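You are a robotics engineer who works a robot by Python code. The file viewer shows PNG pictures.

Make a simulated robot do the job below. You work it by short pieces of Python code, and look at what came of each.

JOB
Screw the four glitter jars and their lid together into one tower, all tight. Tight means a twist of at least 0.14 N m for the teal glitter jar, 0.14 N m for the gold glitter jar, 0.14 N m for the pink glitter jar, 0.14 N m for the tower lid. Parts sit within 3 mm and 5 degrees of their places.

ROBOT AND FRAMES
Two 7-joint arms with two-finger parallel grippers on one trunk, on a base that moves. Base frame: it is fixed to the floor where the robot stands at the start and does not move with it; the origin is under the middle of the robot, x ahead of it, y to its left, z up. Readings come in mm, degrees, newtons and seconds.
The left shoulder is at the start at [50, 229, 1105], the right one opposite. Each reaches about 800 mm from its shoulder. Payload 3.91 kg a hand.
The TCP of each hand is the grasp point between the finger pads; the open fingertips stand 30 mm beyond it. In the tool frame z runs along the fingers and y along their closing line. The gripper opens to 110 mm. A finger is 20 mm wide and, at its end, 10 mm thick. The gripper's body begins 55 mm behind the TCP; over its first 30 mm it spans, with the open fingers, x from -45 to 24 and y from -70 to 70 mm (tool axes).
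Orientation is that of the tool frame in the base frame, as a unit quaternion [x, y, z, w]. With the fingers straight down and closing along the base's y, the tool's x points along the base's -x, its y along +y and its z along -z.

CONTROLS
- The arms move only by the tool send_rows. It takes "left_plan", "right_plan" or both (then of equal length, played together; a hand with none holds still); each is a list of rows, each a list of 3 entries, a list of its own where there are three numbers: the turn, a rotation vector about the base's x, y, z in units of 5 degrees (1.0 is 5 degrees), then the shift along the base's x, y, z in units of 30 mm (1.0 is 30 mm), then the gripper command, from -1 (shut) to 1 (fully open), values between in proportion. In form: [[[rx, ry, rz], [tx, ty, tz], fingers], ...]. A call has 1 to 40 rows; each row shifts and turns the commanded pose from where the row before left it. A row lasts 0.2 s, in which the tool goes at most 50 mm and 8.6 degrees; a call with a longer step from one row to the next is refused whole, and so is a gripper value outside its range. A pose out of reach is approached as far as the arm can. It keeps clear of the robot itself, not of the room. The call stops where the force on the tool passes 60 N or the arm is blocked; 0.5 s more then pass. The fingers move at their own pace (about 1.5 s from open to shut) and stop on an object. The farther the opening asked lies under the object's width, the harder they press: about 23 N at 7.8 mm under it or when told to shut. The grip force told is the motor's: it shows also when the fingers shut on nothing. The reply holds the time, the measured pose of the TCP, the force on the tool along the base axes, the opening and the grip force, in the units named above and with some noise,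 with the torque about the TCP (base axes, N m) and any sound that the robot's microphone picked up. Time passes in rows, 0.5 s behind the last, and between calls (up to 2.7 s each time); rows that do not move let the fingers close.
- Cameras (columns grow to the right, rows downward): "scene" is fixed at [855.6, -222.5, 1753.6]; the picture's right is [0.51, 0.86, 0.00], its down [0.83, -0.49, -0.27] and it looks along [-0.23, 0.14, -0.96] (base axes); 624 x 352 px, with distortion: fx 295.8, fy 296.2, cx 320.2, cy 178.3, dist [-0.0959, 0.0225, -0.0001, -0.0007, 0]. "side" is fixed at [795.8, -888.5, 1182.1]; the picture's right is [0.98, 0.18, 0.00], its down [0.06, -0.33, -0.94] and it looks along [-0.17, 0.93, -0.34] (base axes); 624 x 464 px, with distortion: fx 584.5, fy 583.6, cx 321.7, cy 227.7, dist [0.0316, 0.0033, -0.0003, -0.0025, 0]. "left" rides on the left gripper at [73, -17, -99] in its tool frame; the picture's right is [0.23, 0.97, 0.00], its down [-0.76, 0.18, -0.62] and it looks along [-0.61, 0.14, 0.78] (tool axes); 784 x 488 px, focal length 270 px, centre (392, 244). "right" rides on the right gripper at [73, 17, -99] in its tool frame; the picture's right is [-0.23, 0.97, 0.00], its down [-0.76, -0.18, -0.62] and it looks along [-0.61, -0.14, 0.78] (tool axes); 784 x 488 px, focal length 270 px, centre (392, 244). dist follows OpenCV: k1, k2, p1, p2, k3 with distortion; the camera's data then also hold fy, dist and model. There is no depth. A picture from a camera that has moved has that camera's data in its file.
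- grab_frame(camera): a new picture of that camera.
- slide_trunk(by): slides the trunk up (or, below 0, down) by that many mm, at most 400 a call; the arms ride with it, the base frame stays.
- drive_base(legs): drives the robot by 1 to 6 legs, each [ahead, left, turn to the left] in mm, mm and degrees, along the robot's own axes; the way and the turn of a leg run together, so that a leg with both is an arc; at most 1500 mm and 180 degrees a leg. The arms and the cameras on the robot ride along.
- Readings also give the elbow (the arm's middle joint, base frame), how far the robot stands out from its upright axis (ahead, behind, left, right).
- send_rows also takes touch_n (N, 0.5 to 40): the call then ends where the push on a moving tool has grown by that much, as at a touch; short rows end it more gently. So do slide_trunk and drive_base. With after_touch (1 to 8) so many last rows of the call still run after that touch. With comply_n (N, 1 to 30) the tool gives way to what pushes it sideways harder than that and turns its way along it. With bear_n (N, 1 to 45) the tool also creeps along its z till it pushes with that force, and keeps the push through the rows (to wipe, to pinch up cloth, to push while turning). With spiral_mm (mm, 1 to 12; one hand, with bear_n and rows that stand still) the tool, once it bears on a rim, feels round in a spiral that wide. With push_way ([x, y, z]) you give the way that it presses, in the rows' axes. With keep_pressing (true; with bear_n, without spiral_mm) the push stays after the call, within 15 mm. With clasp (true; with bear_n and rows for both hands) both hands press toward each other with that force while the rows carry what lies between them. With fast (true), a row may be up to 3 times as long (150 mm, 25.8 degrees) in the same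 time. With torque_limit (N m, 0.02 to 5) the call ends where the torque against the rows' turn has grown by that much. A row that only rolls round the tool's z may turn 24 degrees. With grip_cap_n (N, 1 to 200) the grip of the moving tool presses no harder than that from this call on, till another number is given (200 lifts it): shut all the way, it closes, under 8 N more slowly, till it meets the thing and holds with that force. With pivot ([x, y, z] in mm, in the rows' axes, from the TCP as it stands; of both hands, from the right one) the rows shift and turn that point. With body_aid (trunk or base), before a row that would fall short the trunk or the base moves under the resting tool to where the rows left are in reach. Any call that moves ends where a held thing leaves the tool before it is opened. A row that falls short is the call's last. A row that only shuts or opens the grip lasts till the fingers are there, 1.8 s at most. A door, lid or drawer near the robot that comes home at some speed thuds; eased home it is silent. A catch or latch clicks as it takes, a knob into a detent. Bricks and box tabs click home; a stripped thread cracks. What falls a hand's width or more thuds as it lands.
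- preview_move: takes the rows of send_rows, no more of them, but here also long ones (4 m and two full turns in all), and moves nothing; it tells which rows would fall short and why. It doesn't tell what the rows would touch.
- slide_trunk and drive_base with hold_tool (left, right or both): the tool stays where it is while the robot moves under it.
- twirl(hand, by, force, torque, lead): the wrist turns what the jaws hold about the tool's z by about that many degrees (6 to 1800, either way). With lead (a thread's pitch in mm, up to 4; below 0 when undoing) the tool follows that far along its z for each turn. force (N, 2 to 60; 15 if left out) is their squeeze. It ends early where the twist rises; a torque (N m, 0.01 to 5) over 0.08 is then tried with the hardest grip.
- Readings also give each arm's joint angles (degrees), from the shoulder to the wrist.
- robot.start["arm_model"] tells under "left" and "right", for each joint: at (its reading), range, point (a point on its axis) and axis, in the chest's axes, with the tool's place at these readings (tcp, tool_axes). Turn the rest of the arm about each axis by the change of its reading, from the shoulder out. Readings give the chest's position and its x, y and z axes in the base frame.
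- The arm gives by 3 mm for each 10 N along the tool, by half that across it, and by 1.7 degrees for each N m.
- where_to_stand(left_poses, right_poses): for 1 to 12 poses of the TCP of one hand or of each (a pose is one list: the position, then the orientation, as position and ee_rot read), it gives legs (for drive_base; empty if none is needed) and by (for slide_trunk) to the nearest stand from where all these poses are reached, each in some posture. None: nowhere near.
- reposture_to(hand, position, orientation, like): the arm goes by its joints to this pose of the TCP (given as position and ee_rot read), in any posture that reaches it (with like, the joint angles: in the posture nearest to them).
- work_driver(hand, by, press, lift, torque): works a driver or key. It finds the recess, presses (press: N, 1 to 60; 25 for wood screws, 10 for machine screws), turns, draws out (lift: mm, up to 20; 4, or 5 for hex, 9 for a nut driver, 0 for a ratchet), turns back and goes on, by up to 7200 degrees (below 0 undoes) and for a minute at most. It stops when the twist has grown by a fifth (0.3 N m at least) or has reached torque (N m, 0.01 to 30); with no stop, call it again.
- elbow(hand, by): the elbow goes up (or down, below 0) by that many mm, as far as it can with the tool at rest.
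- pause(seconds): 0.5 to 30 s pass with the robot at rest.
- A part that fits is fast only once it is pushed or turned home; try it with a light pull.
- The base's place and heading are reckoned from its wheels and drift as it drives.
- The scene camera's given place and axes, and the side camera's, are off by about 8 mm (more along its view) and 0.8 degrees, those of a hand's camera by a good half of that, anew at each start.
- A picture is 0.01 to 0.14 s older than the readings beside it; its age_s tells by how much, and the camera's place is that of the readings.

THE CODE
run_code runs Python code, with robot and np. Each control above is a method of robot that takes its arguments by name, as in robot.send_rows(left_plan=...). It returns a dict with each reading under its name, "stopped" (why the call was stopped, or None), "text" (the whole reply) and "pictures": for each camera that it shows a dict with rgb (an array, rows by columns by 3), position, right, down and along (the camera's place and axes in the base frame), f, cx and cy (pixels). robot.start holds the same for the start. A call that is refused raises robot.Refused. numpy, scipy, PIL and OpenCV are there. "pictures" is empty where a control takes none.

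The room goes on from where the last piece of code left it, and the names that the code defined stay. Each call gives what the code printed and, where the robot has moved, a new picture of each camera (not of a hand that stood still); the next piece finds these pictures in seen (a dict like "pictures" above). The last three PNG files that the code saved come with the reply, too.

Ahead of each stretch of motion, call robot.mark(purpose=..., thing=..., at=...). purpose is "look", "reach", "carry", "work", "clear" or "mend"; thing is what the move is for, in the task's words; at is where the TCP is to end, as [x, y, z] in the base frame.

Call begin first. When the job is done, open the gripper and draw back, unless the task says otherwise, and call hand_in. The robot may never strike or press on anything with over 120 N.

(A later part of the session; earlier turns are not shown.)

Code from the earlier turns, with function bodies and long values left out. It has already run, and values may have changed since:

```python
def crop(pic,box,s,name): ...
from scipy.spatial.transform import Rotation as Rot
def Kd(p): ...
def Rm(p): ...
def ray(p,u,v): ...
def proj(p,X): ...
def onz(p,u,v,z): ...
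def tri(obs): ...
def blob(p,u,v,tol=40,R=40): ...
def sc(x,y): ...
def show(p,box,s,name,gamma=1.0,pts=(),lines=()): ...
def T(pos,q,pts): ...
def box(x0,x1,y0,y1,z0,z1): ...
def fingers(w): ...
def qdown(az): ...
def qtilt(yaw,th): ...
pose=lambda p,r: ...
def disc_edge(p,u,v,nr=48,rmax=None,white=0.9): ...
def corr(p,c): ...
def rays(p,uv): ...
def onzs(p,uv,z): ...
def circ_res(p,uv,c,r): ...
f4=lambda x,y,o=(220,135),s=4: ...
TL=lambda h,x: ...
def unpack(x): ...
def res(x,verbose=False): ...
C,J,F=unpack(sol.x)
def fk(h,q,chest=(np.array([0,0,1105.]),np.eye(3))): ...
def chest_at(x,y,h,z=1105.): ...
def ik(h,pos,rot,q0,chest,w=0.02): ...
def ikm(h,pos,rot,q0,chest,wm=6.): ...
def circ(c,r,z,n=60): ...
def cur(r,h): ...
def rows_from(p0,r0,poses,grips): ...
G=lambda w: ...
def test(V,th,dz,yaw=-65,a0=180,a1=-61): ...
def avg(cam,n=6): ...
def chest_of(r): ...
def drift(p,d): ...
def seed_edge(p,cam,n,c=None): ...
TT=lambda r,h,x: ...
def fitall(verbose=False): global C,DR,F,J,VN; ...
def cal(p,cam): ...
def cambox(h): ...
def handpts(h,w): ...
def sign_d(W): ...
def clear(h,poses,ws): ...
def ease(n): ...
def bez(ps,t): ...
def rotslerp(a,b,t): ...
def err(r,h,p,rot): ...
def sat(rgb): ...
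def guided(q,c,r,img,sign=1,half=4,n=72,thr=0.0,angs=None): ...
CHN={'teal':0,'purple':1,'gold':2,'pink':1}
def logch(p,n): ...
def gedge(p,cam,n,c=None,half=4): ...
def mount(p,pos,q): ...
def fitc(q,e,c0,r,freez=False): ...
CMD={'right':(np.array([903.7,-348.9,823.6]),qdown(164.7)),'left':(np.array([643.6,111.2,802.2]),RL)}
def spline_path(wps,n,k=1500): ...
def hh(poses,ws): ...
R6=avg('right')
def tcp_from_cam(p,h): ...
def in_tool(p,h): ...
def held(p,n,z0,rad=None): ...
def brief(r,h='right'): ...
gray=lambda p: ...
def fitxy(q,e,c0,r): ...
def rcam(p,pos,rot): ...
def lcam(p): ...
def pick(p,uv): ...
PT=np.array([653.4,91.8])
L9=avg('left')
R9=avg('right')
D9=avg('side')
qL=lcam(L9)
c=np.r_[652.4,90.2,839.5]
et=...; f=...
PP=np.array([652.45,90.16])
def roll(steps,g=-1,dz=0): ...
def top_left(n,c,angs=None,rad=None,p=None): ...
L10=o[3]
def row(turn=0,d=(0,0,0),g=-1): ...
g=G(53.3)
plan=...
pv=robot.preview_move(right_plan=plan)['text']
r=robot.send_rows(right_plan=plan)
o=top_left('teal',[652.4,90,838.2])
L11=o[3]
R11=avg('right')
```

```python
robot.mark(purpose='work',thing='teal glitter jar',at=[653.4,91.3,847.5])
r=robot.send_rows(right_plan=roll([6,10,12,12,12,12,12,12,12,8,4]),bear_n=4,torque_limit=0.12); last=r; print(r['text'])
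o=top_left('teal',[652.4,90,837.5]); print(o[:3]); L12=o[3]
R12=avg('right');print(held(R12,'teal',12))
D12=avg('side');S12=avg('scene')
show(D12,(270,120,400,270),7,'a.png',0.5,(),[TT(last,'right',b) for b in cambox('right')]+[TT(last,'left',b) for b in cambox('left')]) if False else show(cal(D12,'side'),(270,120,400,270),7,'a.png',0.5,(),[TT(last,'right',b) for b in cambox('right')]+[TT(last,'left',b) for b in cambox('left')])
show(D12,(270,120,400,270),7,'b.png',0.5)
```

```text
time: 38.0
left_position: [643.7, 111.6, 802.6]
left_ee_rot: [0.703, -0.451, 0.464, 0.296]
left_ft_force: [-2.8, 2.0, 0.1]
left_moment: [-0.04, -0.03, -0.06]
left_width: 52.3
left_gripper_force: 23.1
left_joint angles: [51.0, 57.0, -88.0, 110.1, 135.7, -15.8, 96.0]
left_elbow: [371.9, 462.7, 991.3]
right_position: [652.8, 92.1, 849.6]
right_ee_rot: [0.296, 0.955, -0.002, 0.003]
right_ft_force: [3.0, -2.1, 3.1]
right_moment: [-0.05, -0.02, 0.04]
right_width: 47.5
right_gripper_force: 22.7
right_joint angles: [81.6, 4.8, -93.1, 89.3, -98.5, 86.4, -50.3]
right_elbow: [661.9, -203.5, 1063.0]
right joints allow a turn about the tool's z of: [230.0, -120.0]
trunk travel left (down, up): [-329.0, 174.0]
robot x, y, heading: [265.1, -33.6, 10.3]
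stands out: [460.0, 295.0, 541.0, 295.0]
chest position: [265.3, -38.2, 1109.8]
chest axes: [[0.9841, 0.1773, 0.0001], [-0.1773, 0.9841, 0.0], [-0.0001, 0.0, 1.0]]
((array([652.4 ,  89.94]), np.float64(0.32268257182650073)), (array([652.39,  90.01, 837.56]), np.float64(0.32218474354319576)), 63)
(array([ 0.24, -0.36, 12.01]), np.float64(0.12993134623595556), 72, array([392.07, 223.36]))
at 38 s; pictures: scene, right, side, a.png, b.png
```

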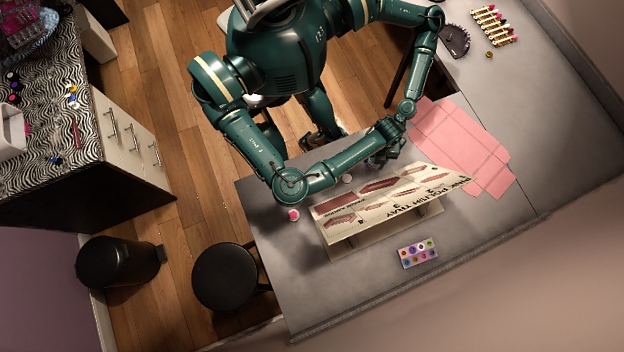

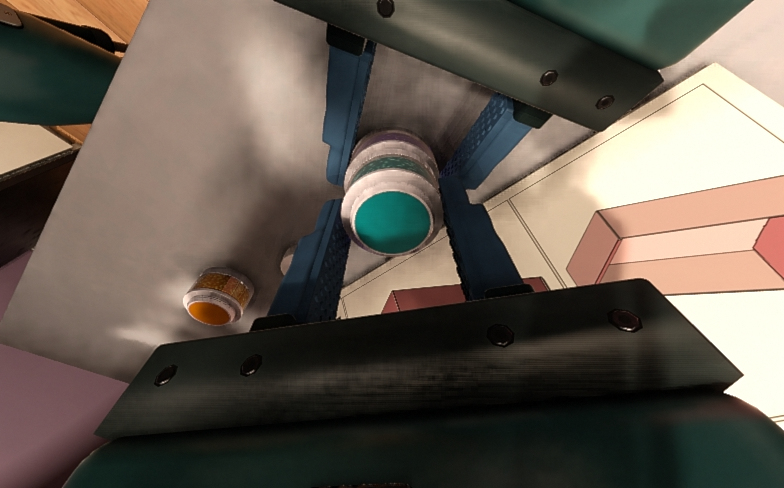

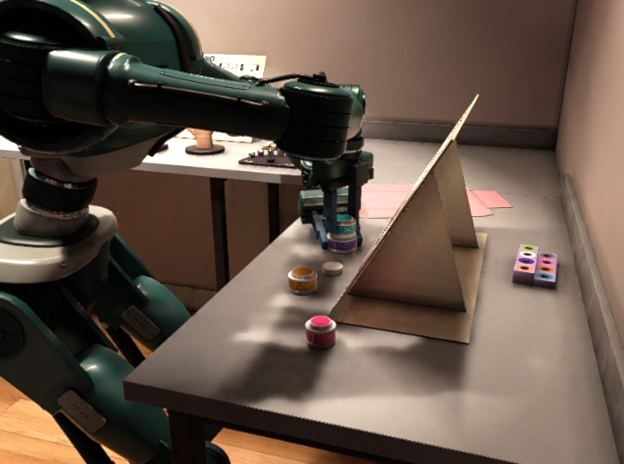

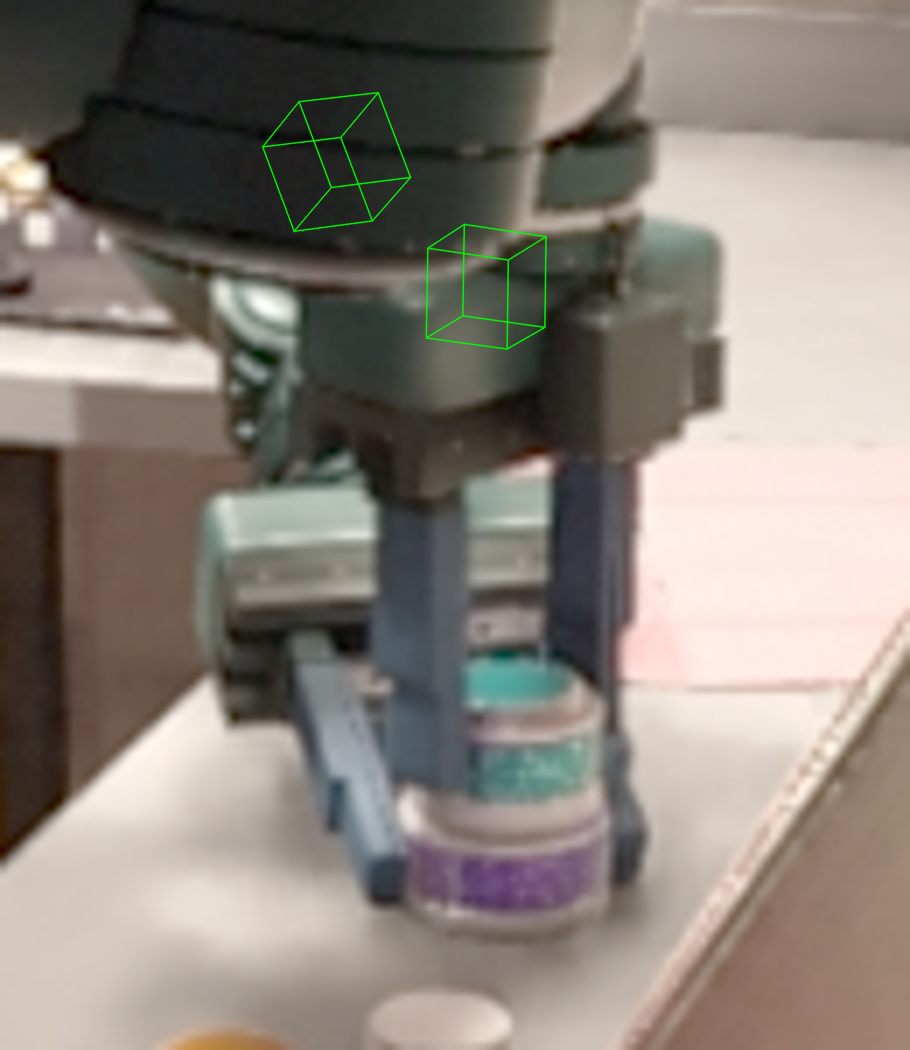

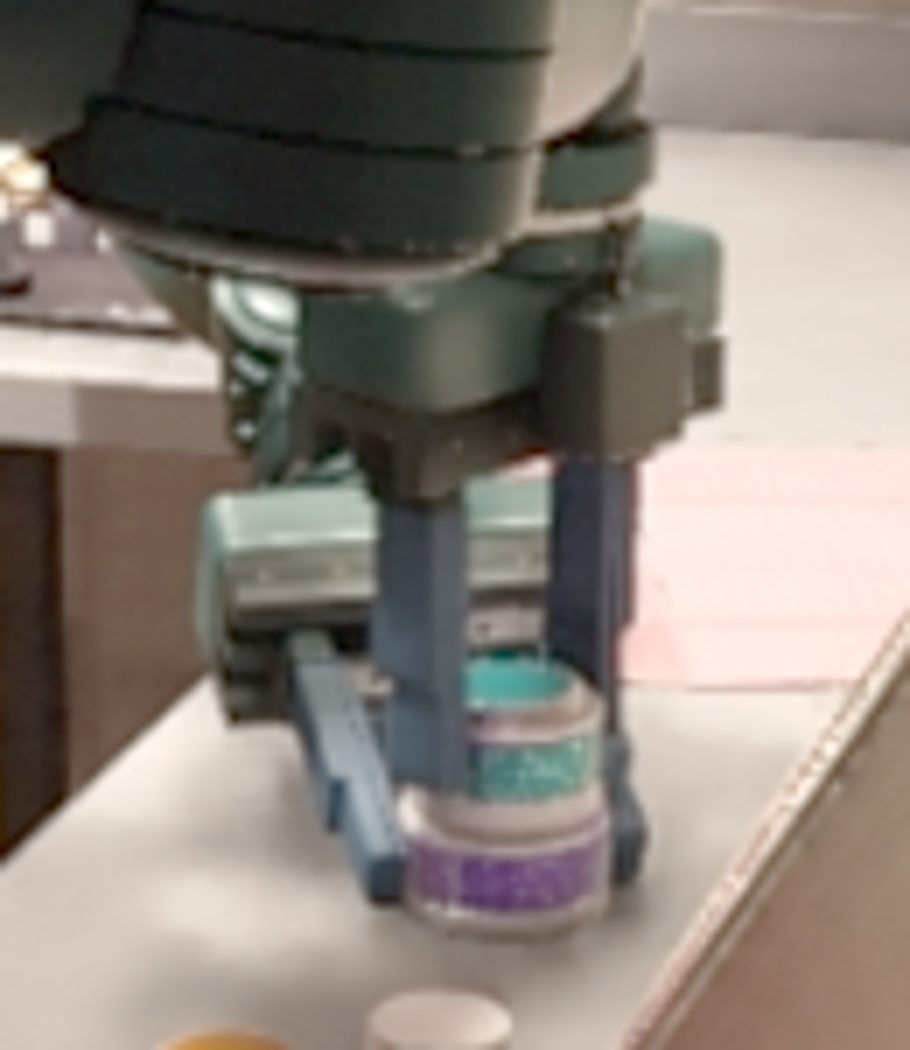

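```python
r=robot.send_rows(right_plan=roll([5,8,8,8,8,8,10]+[12]*12+[10,5]),bear_n=4,torque_limit=0.12); last=r; print(r['text'])
o=top_left('teal',[652.4,90,836.3]); print(o[:3]); L13=o[3]
R13=avg('right');print(held(R13,'teal',12))
show(lcam(L13),(290,60,510,280),5,'a.png',0.7)
```

```text
time: 42.6
left_position: [644.1, 111.1, 802.6]
left_ee_rot: [0.703, -0.451, 0.464, 0.295]
left_ft_force: [-0.7, 1.5, -0.1]
left_moment: [0.02, 0.02, -0.04]
left_width: 52.3
left_gripper_force: 23.3
left_joint angles: [51.2, 56.9, -88.2, 110.0, 135.5, -15.7, 96.2]
left_elbow: [371.9, 462.7, 991.3]
right_position: [652.9, 93.5, 848.4]
right_ee_rot: [0.826, -0.563, 0.001, -0.001]
right_ft_force: [-0.1, -0.8, 3.7]
right_moment: [-0.02, 0.01, 0.04]
right_width: 47.5
right_gripper_force: 23.5
right_joint angles: [70.3, 4.2, -80.6, 89.4, -110.0, 97.1, 161.0]
right_elbow: [644.3, -205.6, 1009.6]
right joints allow a turn about the tool's z of: [10.0, -330.0]
trunk travel left (down, up): [-329.0, 174.0]
robot x, y, heading: [265.1, -33.6, 10.3]
stands out: [462.0, 295.0, 540.0, 295.0]
chest position: [265.2, -38.2, 1109.8]
chest axes: [[0.9842, 0.1773, 0.0001], [-0.1773, 0.9842, 0.0], [-0.0001, 0.0, 1.0]]
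((array([652.27,  90.29]), np.float64(0.22469361078092423)), (array([652.28,  90.23, 836.25]), np.float64(0.22354263640022345)), 72)
(array([ 0.96, -0.07, 10.68]), np.float64(0.5179474810384284), 72, array([392.53, 223.62]))
at 43 s; pictures: scene, right, side, a.png
```

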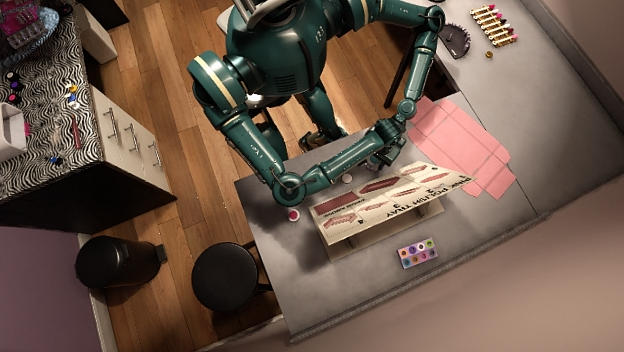

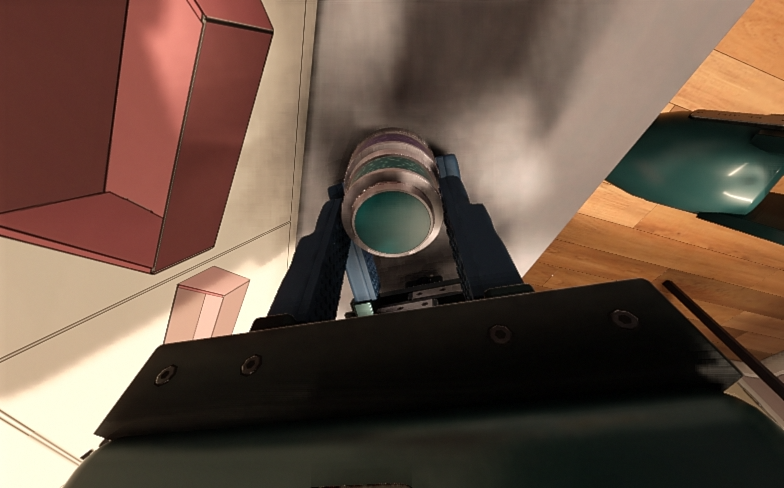

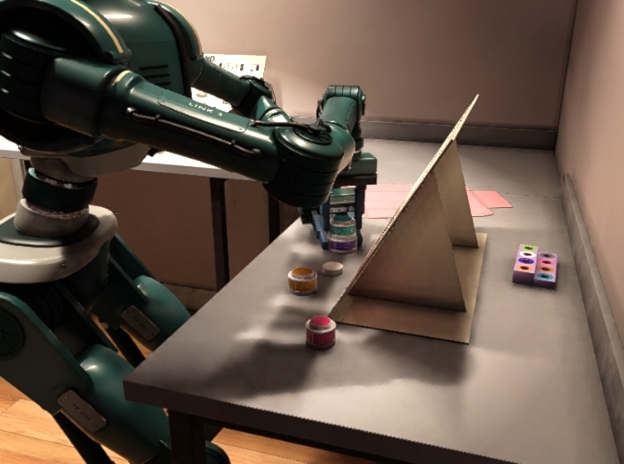

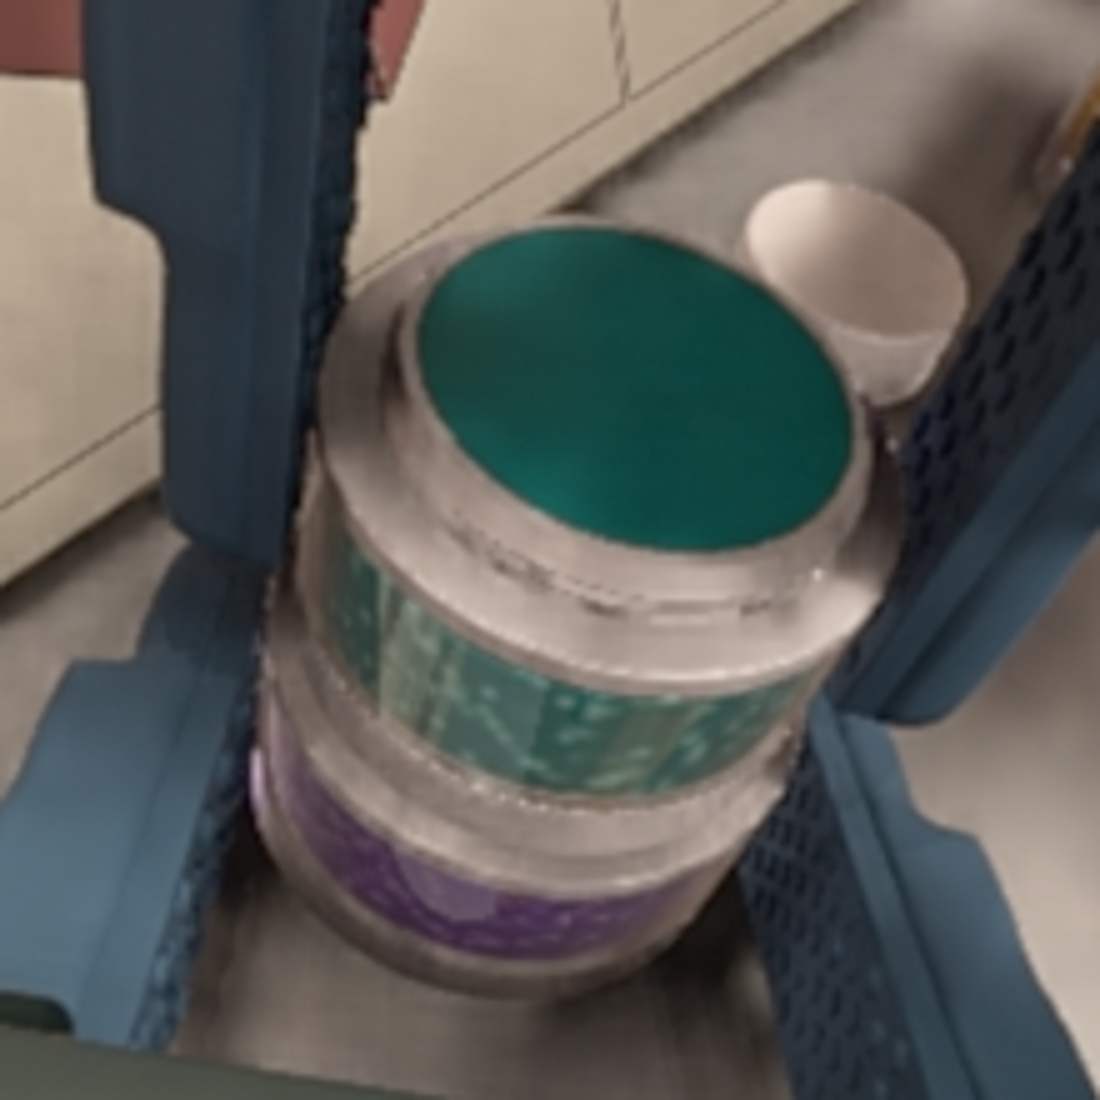

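```python
g=G(57)
plan=[row(0,(0,0,0),g),row(8,(0,0,1.6),g),row(18,g=g)]+[row(23,g=g)]*12+[row(16,g=g),row(7,g=g),row(0,g=-1)]
pv=robot.preview_move(right_plan=plan)['text'];print(pv)
assert 'every row' in pv
robot.mark(purpose='work',thing='teal glitter jar',at=[653.2,92.3,847.5])
r=robot.send_rows(right_plan=plan); last=r; print(r['text'])
o=top_left('teal',[652.4,90,836.2]); print(o[:3])
print(held(avg('right'),'teal',13))
```

```text
every row is in reach
time: 47.5
left_position: [644.6, 111.2, 802.5]
left_ee_rot: [0.703, -0.451, 0.464, 0.296]
left_ft_force: [-0.3, 0.1, 0.6]
left_moment: [0.02, 0.02, 0.01]
left_width: 52.3
left_gripper_force: 23.0
left_joint angles: [51.2, 56.9, -88.2, 110.1, 135.6, -15.6, 96.2]
left_elbow: [371.9, 462.7, 991.3]
right_position: [652.3, 92.6, 847.9]
right_ee_rot: [-0.62, 0.785, 0.001, 0.001]
right_ft_force: [0.0, -0.9, -0.4]
right_moment: [0.02, 0.01, -0.02]
right_width: 47.7
right_gripper_force: 23.0
right_joint angles: [85.1, 4.6, -97.3, 89.3, -94.8, 82.1, -161.0]
right_elbow: [662.1, -205.3, 1079.6]
right joints allow a turn about the tool's z of: [340.0, -10.0]
trunk travel left (down, up): [-329.0, 174.0]
robot x, y, heading: [265.1, -33.7, 10.3]
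stands out: [464.0, 295.0, 540.0, 295.0]
chest position: [265.3, -38.3, 1109.8]
chest axes: [[0.9842, 0.1773, 0.0], [-0.1773, 0.9842, 0.0], [0.0, 0.0, 1.0]]
((array([652.31,  90.21]), np.float64(0.5188246913685457)), (array([652.37,  89.99, 836.01]), np.float64(0.5241498187731647)), 72)
(array([ 0.04, -0.32, 11.9 ]), np.float64(0.19106064070055284), 72, array([392.21, 223.85]))
at 48 s; pictures: scene, right, side
```

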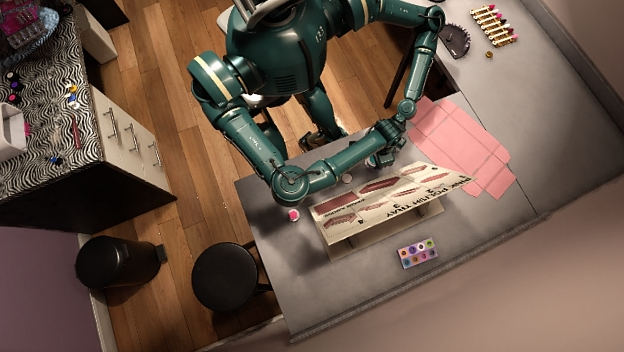

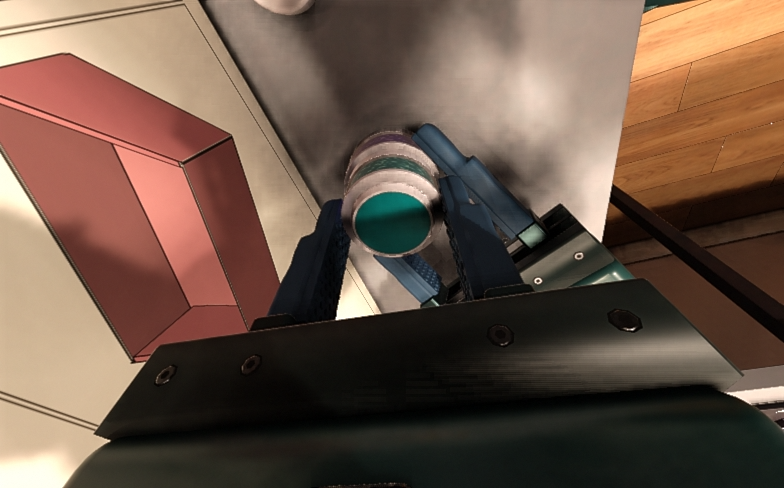

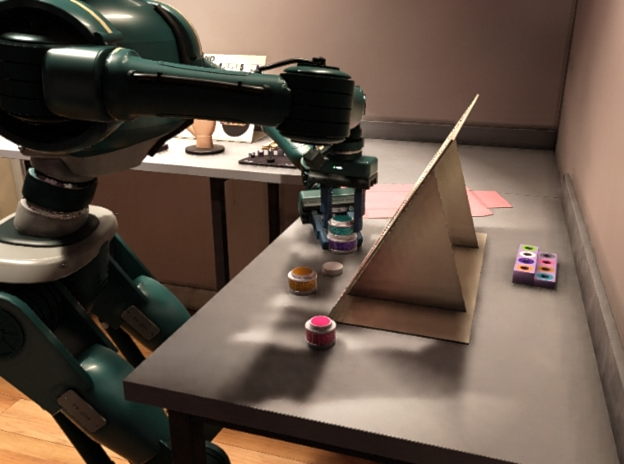

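```python
r=robot.send_rows(right_plan=roll([5]+[9]*34+[6,3]),bear_n=3,torque_limit=0.12); last=r; print(r['text'])
o=top_left('teal',[652.4,90,835.2]); print(o[:3]); L14=o[3]
show(lcam(L14),(290,60,510,280),5,'a.png',0.7)
```

```text
time: 51.8
left_position: [643.7, 111.6, 802.6]
left_ee_rot: [0.705, -0.448, 0.465, 0.293]
left_ft_force: [-0.9, 0.3, 0.4]
left_moment: [0.02, 0.0, 0.16]
left_width: 52.3
left_gripper_force: 23.0
left_joint angles: [51.1, 57.0, -88.2, 110.2, 135.6, -15.2, 96.3]
left_elbow: [371.8, 469.0, 993.3]
right_position: [652.1, 93.0, 847.3]
right_ee_rot: [0.627, 0.779, -0.002, 0.003]
right_ft_force: [-0.5, 0.3, 0.8]
right_moment: [0.03, -0.03, -0.14]
right_width: 47.7
right_gripper_force: 23.3
right_joint angles: [81.0, 4.7, -92.8, 89.1, -99.1, 86.7, -7.0]
right_elbow: [660.0, -207.2, 1061.0]
right joints allow a turn about the tool's z of: [180.0, -160.0]
trunk travel left (down, up): [-329.0, 174.0]
robot x, y, heading: [265.1, -33.6, 10.3]
stands out: [460.0, 295.0, 541.0, 295.0]
chest position: [265.3, -38.3, 1109.7]
chest axes: [[0.9842, 0.1773, 0.0], [-0.1773, 0.9842, 0.0], [0.0, 0.0, 1.0]]
stopped in row 19 (right hand): the torque grew by the amount asked; the commanded pose is now the measured one
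((array([652.28,  90.21]), np.float64(0.45874755621752006)), (array([652.28,  90.21, 835.2 ]), np.float64(0.45897156742431056)), 72)
at 52 s; pictures: scene, right, side, a.png
```

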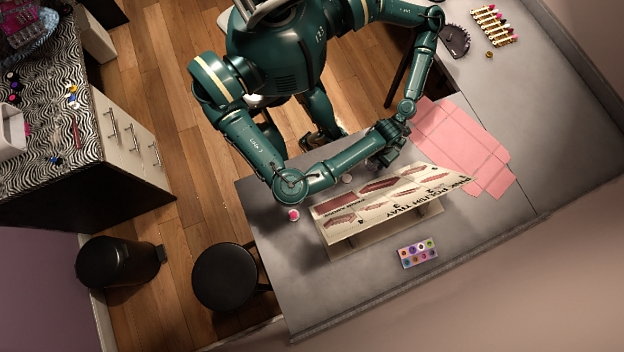

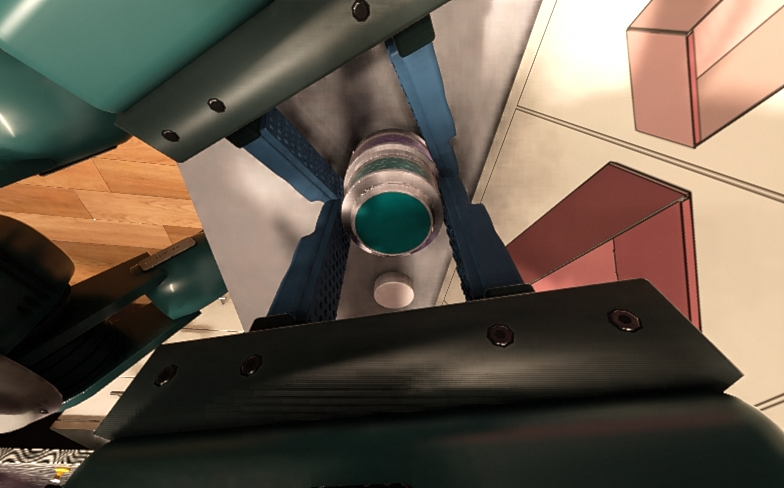

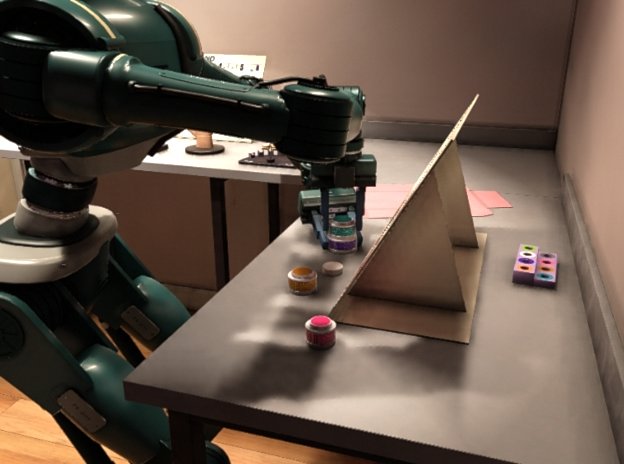

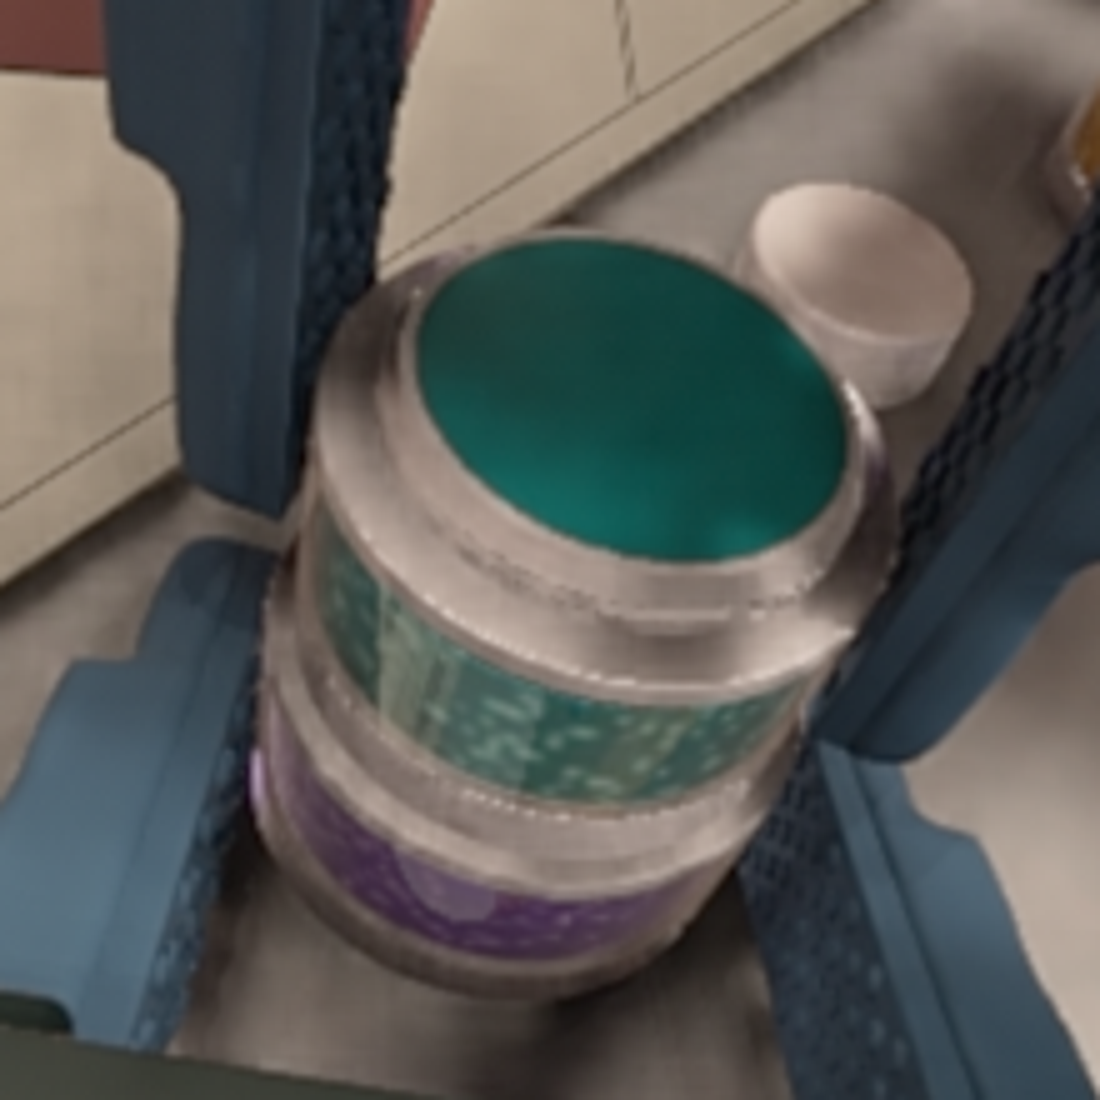

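```python
def azof(r): 
    x=Rot.from_quat(r['right_ee_rot']).as_matrix()[:,0]; return np.degrees(np.arctan2(x[1],x[0]))
def tq(r): print('az %.1f j7 %.1f'%(azof(r),r['right_joint angles'][6]),'R',r['right_moment'],r['right_ft_force'],'L',r['left_moment'],r['left_ft_force'],r['right_position'],r['right_width'],[l for l in r['text'].split('\n') if not l.startswith(('left','right','chest','trunk','robot x','stands','time'))])
tq(last)
r=robot.send_rows(right_plan=roll([1.5,1.5,1.2,1.0])); last=r; tq(r)
```

```text
az 102.3 j7 -7.0 R [0.03, -0.03, -0.14] [-0.5, 0.3, 0.8] L [0.02, 0.0, 0.16] [-0.9, 0.3, 0.4] [652.1, 93.0, 847.3] 47.7 ['stopped in row 19 (right hand): the torque grew by the amount asked; the commanded pose is now the measured one']
az 97.6 j7 -2.4 R [0.02, -0.01, 0.22] [0.2, -1.0, 0.7] L [-0.04, 0.01, -0.19] [-1.0, 0.8, -0.6] [651.6, 93.0, 847.2] 47.7 []
at 53 s; pictures: scene, right, side
```

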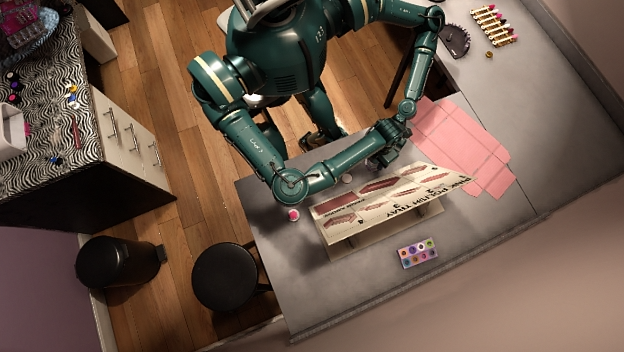

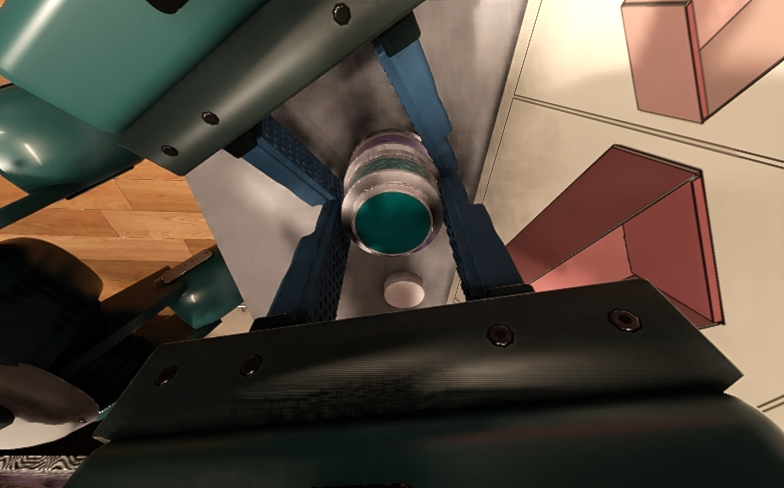

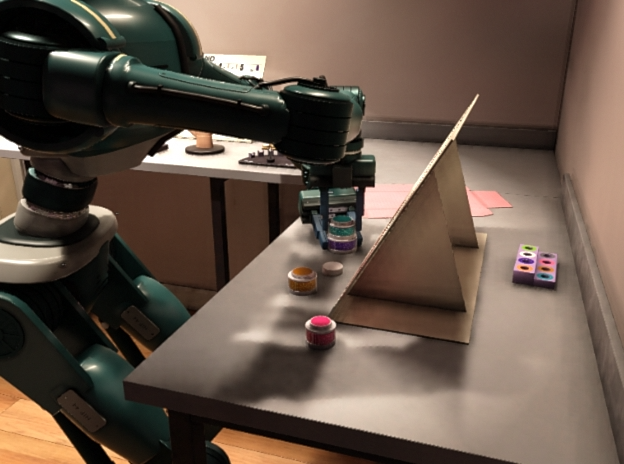

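```python
p0=np.array([652.2,92.7,847.3]); a0=97.0
PG=np.array([618.6,-83.3,814.3]); n=19
ps,ts=spline_path([p0,p0+[0,0,22],[648,70,886],[622,-60,880],np.r_[PG[:2],850],PG],n)
azs=a0+(195-a0)*np.clip((ts-0.03)/0.9,0,1); azs=a0+(195-a0)*ease(n)
Rp=[(p,qdown(a)) for p,a in zip(ps,azs)]
print(ps.round(0).T, np.diff(azs).max()); cl=clear('right',Rp,62); print(cl[:,1].round(0)); print(hh(Rp,62).round(0))
def cyl_gap(poses,w,c,rad,ztop):
    o=[]
    for p,r_ in poses:
        W=p+r_.apply(np.concatenate([np.linspace([-10,s*y,30],[10,s*y,30],7) for s in(1,-1) for y in(w/2,w/2+5,w/2+10)]))
        dr=np.linalg.norm(W[:,:2]-c,axis=1)-rad; dz=W[:,2]-ztop; o.append(np.where((dr>0)&(dz>0),np.hypot(dr,dz),np.maximum(dr,dz)).min())
    return np.array(o)
print('tower',cyl_gap(Rp,62,p0[:2],25,835.3).round(1)); print('gold',cyl_gap(Rp,62,PG[:2],22.3,809.3).round(1))
rrows=[row(0,g=G(62))]+rows_from(p0,qdown(a0),Rp,G(62)); print(robot.preview_move(right_plan=rrows)['text'])
```

```text
[[652. 652. 652. 651. 648. 645. 642. 638. 634. 630. 627. 623. 621. 619. 619. 619. 619. 619. 619.]
 [ 93.  93.  92.  84.  71.  55.  38.  21.   3. -16. -34. -52. -68. -78. -83. -83. -83. -83. -83.]
 [852. 860. 870. 880. 885. 886. 886. 885. 884. 884. 883. 881. 876. 864. 850. 838. 827. 819. 814.]] 6.572386645283586
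[32. 36. 42. 48. 52. 55. 58. 61. 65. 69. 72. 76. 78. 73. 63. 54. 48. 44. 42.]
[  9.  17.  25.  35.  44.  53.  61.  62.  65.  71.  81.  92. 104. 110. 111. 109. 106. 104. 104.]
tower [  6.    6.    7.6  14.9  20.1  20.6  20.3  22.7  32.7  47.5  64.4  82.1  98.  107.5 111.7 112.  112.3 112.7 113.2]
gold [137.6 136.2 134.6 127.  113.8  97.1  80.2  64.4  51.6  44.6  43.3  41.7  36.4  24.7  13.7   8.7   8.7   8.7   8.7]
every row is in reach
at 53 s; pictures: scene, side
```

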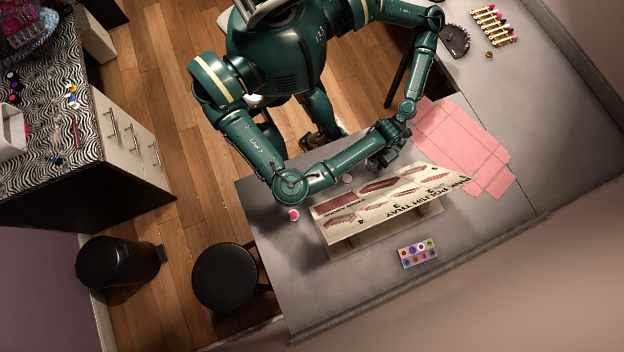

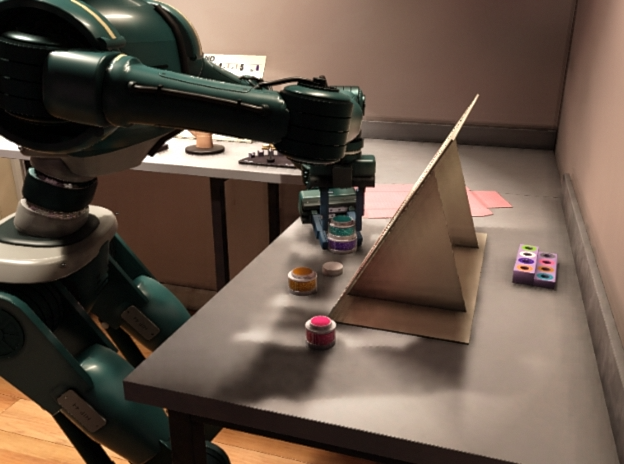

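```python
robot.mark(purpose='clear',thing='teal glitter jar',at=p0.tolist())
r=robot.send_rows(right_plan=rrows[:1]); tq(r)
robot.mark(purpose='reach',thing='gold glitter jar',at=PG.tolist())
r=robot.send_rows(right_plan=rrows[1:]); last=r; CMD['right']=Rp[-1]; brief(r); err(r,'right',*CMD['right'])
R15=avg('right'); print(held(R15,'gold',4.5))
L15=avg('left'); o=top_left('teal',[652.4,90,835.2],p=L15); print(o[:3])
c=held(R15,'gold',4.5)[0]; q=in_tool(R15,'right')
show(q,(310,130,480,290),6,'a.png',0.7,(),[circ(c,J['gold'][3],c[2]),circ(c,22.3,c[2]+5.5),circ(c,22.3,c[2]+30.5)])
```

```text
az 97.2 j7 -1.9 R [0.0, 0.0, 0.0] [-0.9, 0.0, -0.5] L [0.01, 0.02, 0.0] [-0.8, -0.6, -0.7] [651.6, 92.9, 847.3] 61.6 []
{'right_position': [616.3, -83.4, 815.3], 'right_ee_rot': [-0.132, 0.991, 0.0, 0.001], 'right_ft_force': [0.2, -0.2, 0.5], 'right_moment': [-0.02, 0.0, 0.03], 'right_width': 61.6, 'right_gripper_force': 0.0, 'right_joint angles': [79.5, 37.1, -100.3, 122.3, -106.3, 80.6, -97.7], "right joints allow a turn about the tool's z of": [280.0, -80.0]} None 57.6
["right joints allow a turn about the tool's z of: [280.0, -80.0]"]
right pos err [-2.3 -0.1  1. ] rot err [ 0.01 -0.11  0.17]
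(array([ 2.43, -0.37,  1.27]), np.float64(0.6500624523744157), 71, array([391.24, 233.76]))
((array([652.29,  90.34]), np.float64(0.12821854850872888)), (array([652.42,  89.84, 834.76]), np.float64(0.11879725670986276)), 72)
at 58 s; pictures: scene, right, side, a.png
```

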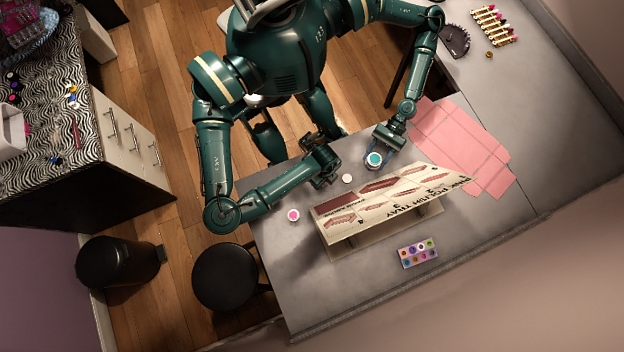

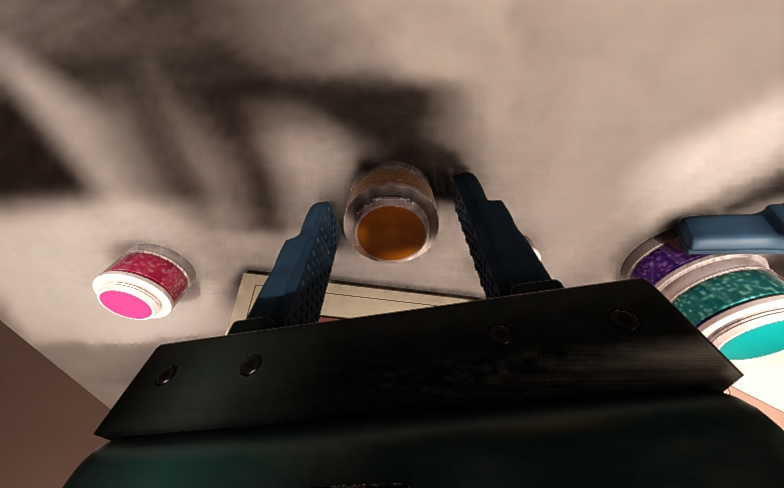

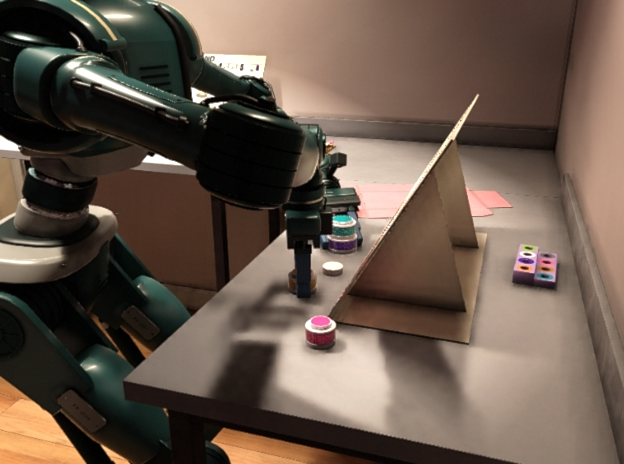

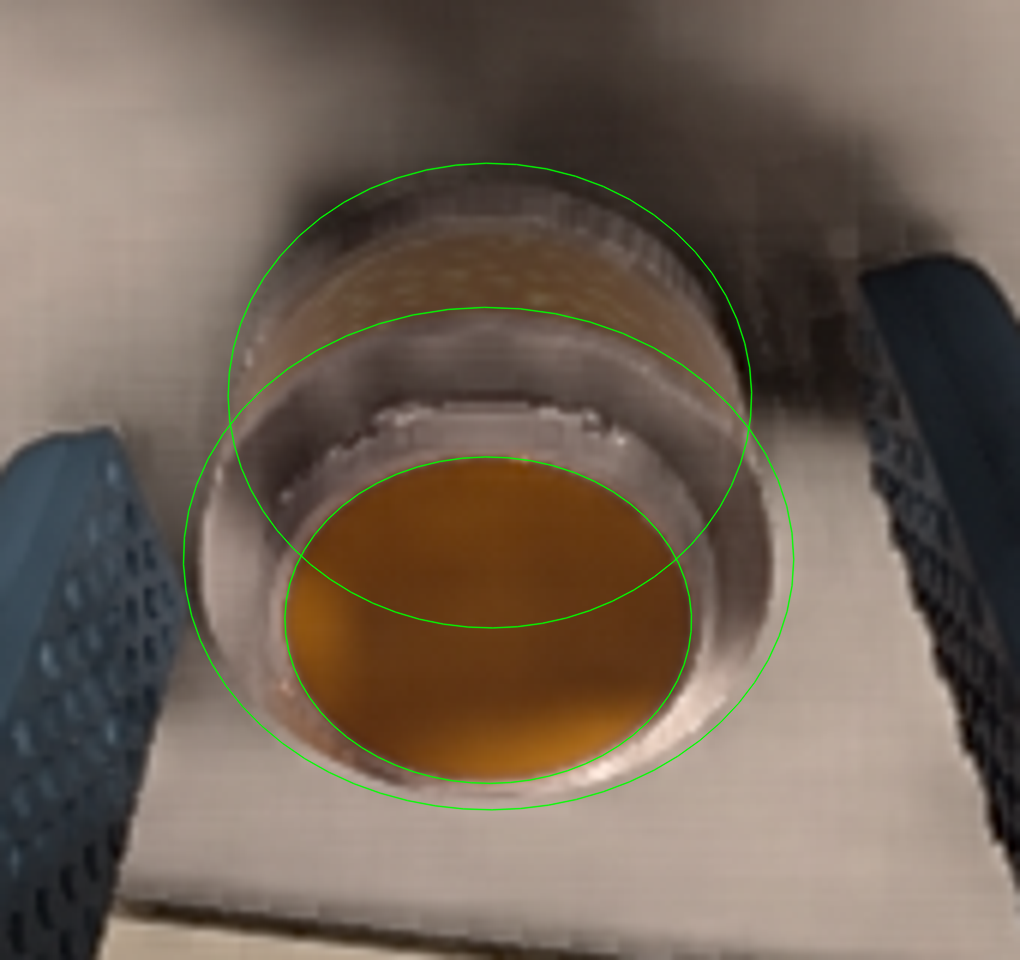

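```python
def held2(p,n,z0):
    q=in_tool(p,'right'); rad=J[n][3]; c=np.array([0,0,z0],float)
    for half in(7,3):
        e=guided(q,c,rad,p['rgb'][...,CHN[n]].astype(float),1,half,72,4); x,sd=fitc(q,e,c,rad); c[:2]=x[:2]; rad=x[2]
    return c,rad,sd
print('teal ref',held2(R6,'teal',3.8))
c,rad,sd=held2(R15,'gold',4.9); print(c,rad,sd)
d=CMD['right'][1].apply([c[0]-0.1,c[1]+0.3,0]); print(d)
assert np.linalg.norm(d)<3
plan=[row(0,d,G(55)),row(0,g=G(50)),row(0,g=-1)]
r=robot.send_rows(right_plan=plan); last=r; CMD['right']=(CMD['right'][0]+d,CMD['right'][1]); brief(r); err(r,'right',*CMD['right'])
R16=avg('right'); print(held2(R16,'gold',4.9))
```

```text
teal ref (array([ 0.11, -0.23,  3.8 ]), np.float64(17.40406401711069), np.float64(0.407387361248832))
[-0.21 -0.99  4.9 ] 14.943859769916852 0.5820859613072472
[ 0.48 -0.59  0.  ]
{'right_position': [619.2, -83.5, 814.2], 'right_ee_rot': [-0.134, 0.991, 0.0, 0.001], 'right_ft_force': [-1.1, -0.2, -0.5], 'right_mean force': [-0.12, -0.34, -0.11], 'right_moment': [-0.01, -0.04, 0.02], 'right_width': 42.7, 'right_gripper_force': 23.0, 'right_joint angles': [79.5, 37.2, -100.4, 122.2, -106.4, 80.5, -97.9], "right joints allow a turn about the tool's z of": [280.0, -70.0]} None 59.1
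["right joints allow a turn about the tool's z of: [280.0, -70.0]"]
right pos err [ 0.12  0.39 -0.1 ] rot err [ 0.01 -0.11  0.4 ]
(array([-0.17, -0.29,  4.9 ]), np.float64(15.150827636302061), np.float64(0.6284741740612316))
at 59 s; pictures: scene, right, side
```

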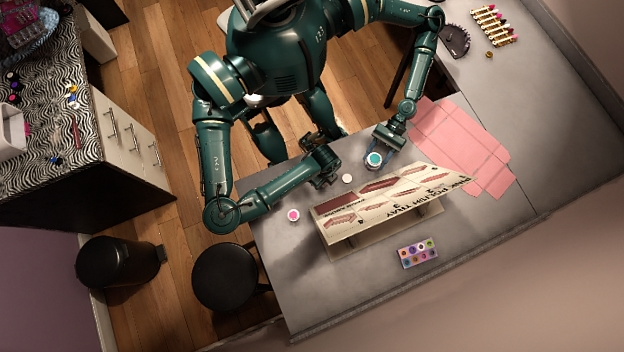

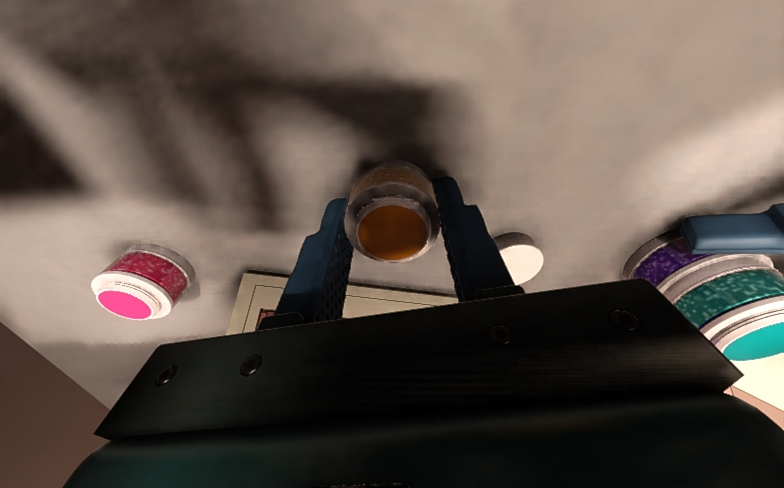

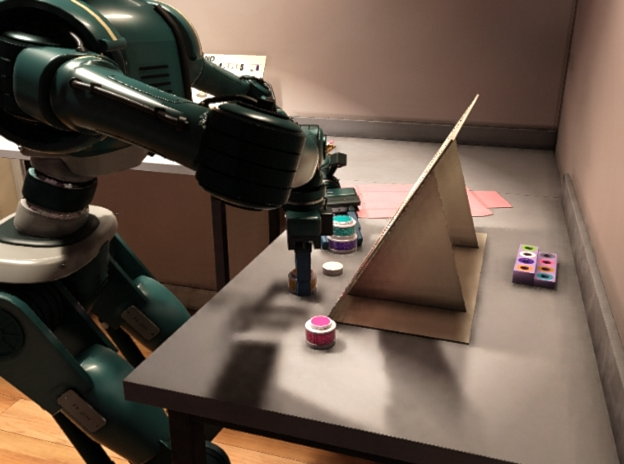

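```python
p0=CMD['right'][0]; PT=np.array([652.5,92.4]); n=16
ps,ts=spline_path([p0,p0+[0,3,25],[626,-30,878],[644,55,888],np.r_[PT,882.5]],n)
Rp=[(p,qdown(195+(256-195)*t)) for p,t in zip(ps,ease(n))]
print(ps.round(0).T); cl=clear('right',Rp,43); print(cl[:,1].round(0)); print(hh(Rp,43).round(0))
gap=[max(np.linalg.norm(p[:2]-PT)-22.5-25,p[2]-35.4-835) for p in ps]; print(np.round(gap))
rrows=rows_from(*CMD['right'],Rp,-1); pv=robot.preview_move(right_plan=rrows)['text']; print(pv)
assert cl[:,1].min()>25 and 'every row' in pv and min(gap)>8
robot.mark(purpose='carry',thing='gold glitter jar',at=[*PT.tolist(),870])
r=robot.send_rows(right_plan=rrows); last=r; CMD['right']=Rp[-1]; brief(r); err(r,'right',*CMD['right'])
R17=avg('right');L17=avg('left'); print(held2(R17,'gold',4.9))
J['gold'][3]=14.9
o=top_left('gold',[652.4,90,877.4],p=L17); print(o[:3])
PP=np.array([652.35,90.1])
show(lcam(L17),(290,0,560,260),4,'a.png',0.7,(),[circ(PP,14.9,877.4),circ(PP,22.4,871.9),circ(PP,22.4,847),circ(PP,17.4,835),circ(PP,24.8,829.5)])
qR=rcam(R17,*CMD['right'])
show(qR,(320,100,470,280),6,'b.png',0.7,(),[circ(PT,17.4,835),circ(PT,24.7,829.5),circ(PT,27.1,803.6),circ(PT,14.9,877.6)])
```

```text
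[[619. 619. 619. 620. 621. 623. 626. 629. 633. 637. 640. 644. 647. 649. 651. 653.]
 [-84. -83. -81. -74. -62. -48. -31. -13.   5.  23.  39.  55.  68.  79.  87.  92.]
 [820. 828. 839. 851. 862. 871. 878. 881. 884. 886. 887. 888. 887. 886. 884. 882.]]
[44. 45. 49. 54. 58. 61. 63. 64. 63. 62. 61. 60. 59. 58. 56. 55.]
[114. 115. 116. 111. 103.  94.  84.  73.  65.  59.  53.  48.  44.  39.  36.  34.]
[132. 131. 129. 122. 110.  96.  79.  61.  42.  24.  17.  18.  17.  15.  13.  12.]
every row is in reach
{'right_position': [653.1, 90.8, 881.5], 'right_ee_rot': [-0.615, 0.788, 0.004, 0.002], 'right_ft_force': [0.5, 0.5, 0.8], 'right_moment': [0.01, 0.02, -0.04], 'right_width': 42.7, 'right_gripper_force': 22.2, 'right_joint angles': [87.4, 5.5, -94.0, 90.8, -92.5, 85.3, -160.2], "right joints allow a turn about the tool's z of": [330.0, -10.0]} None 62.7
["right joints allow a turn about the tool's z of: [330.0, -10.0]"]
right pos err [ 0.6 -1.6 -1. ] rot err [ 0.5   0.1  -0.06]
(array([-0.21, -0.46,  4.9 ]), np.float64(15.12767360951188), np.float64(0.8068268166591432))
((array([651.98,  89.47]), np.float64(0.675566701158764)), (array([652.08,  87.76, 876.81]), np.float64(0.6119391844192354)), 36)
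at 63 s; pictures: scene, right, side, a.png, b.png
```

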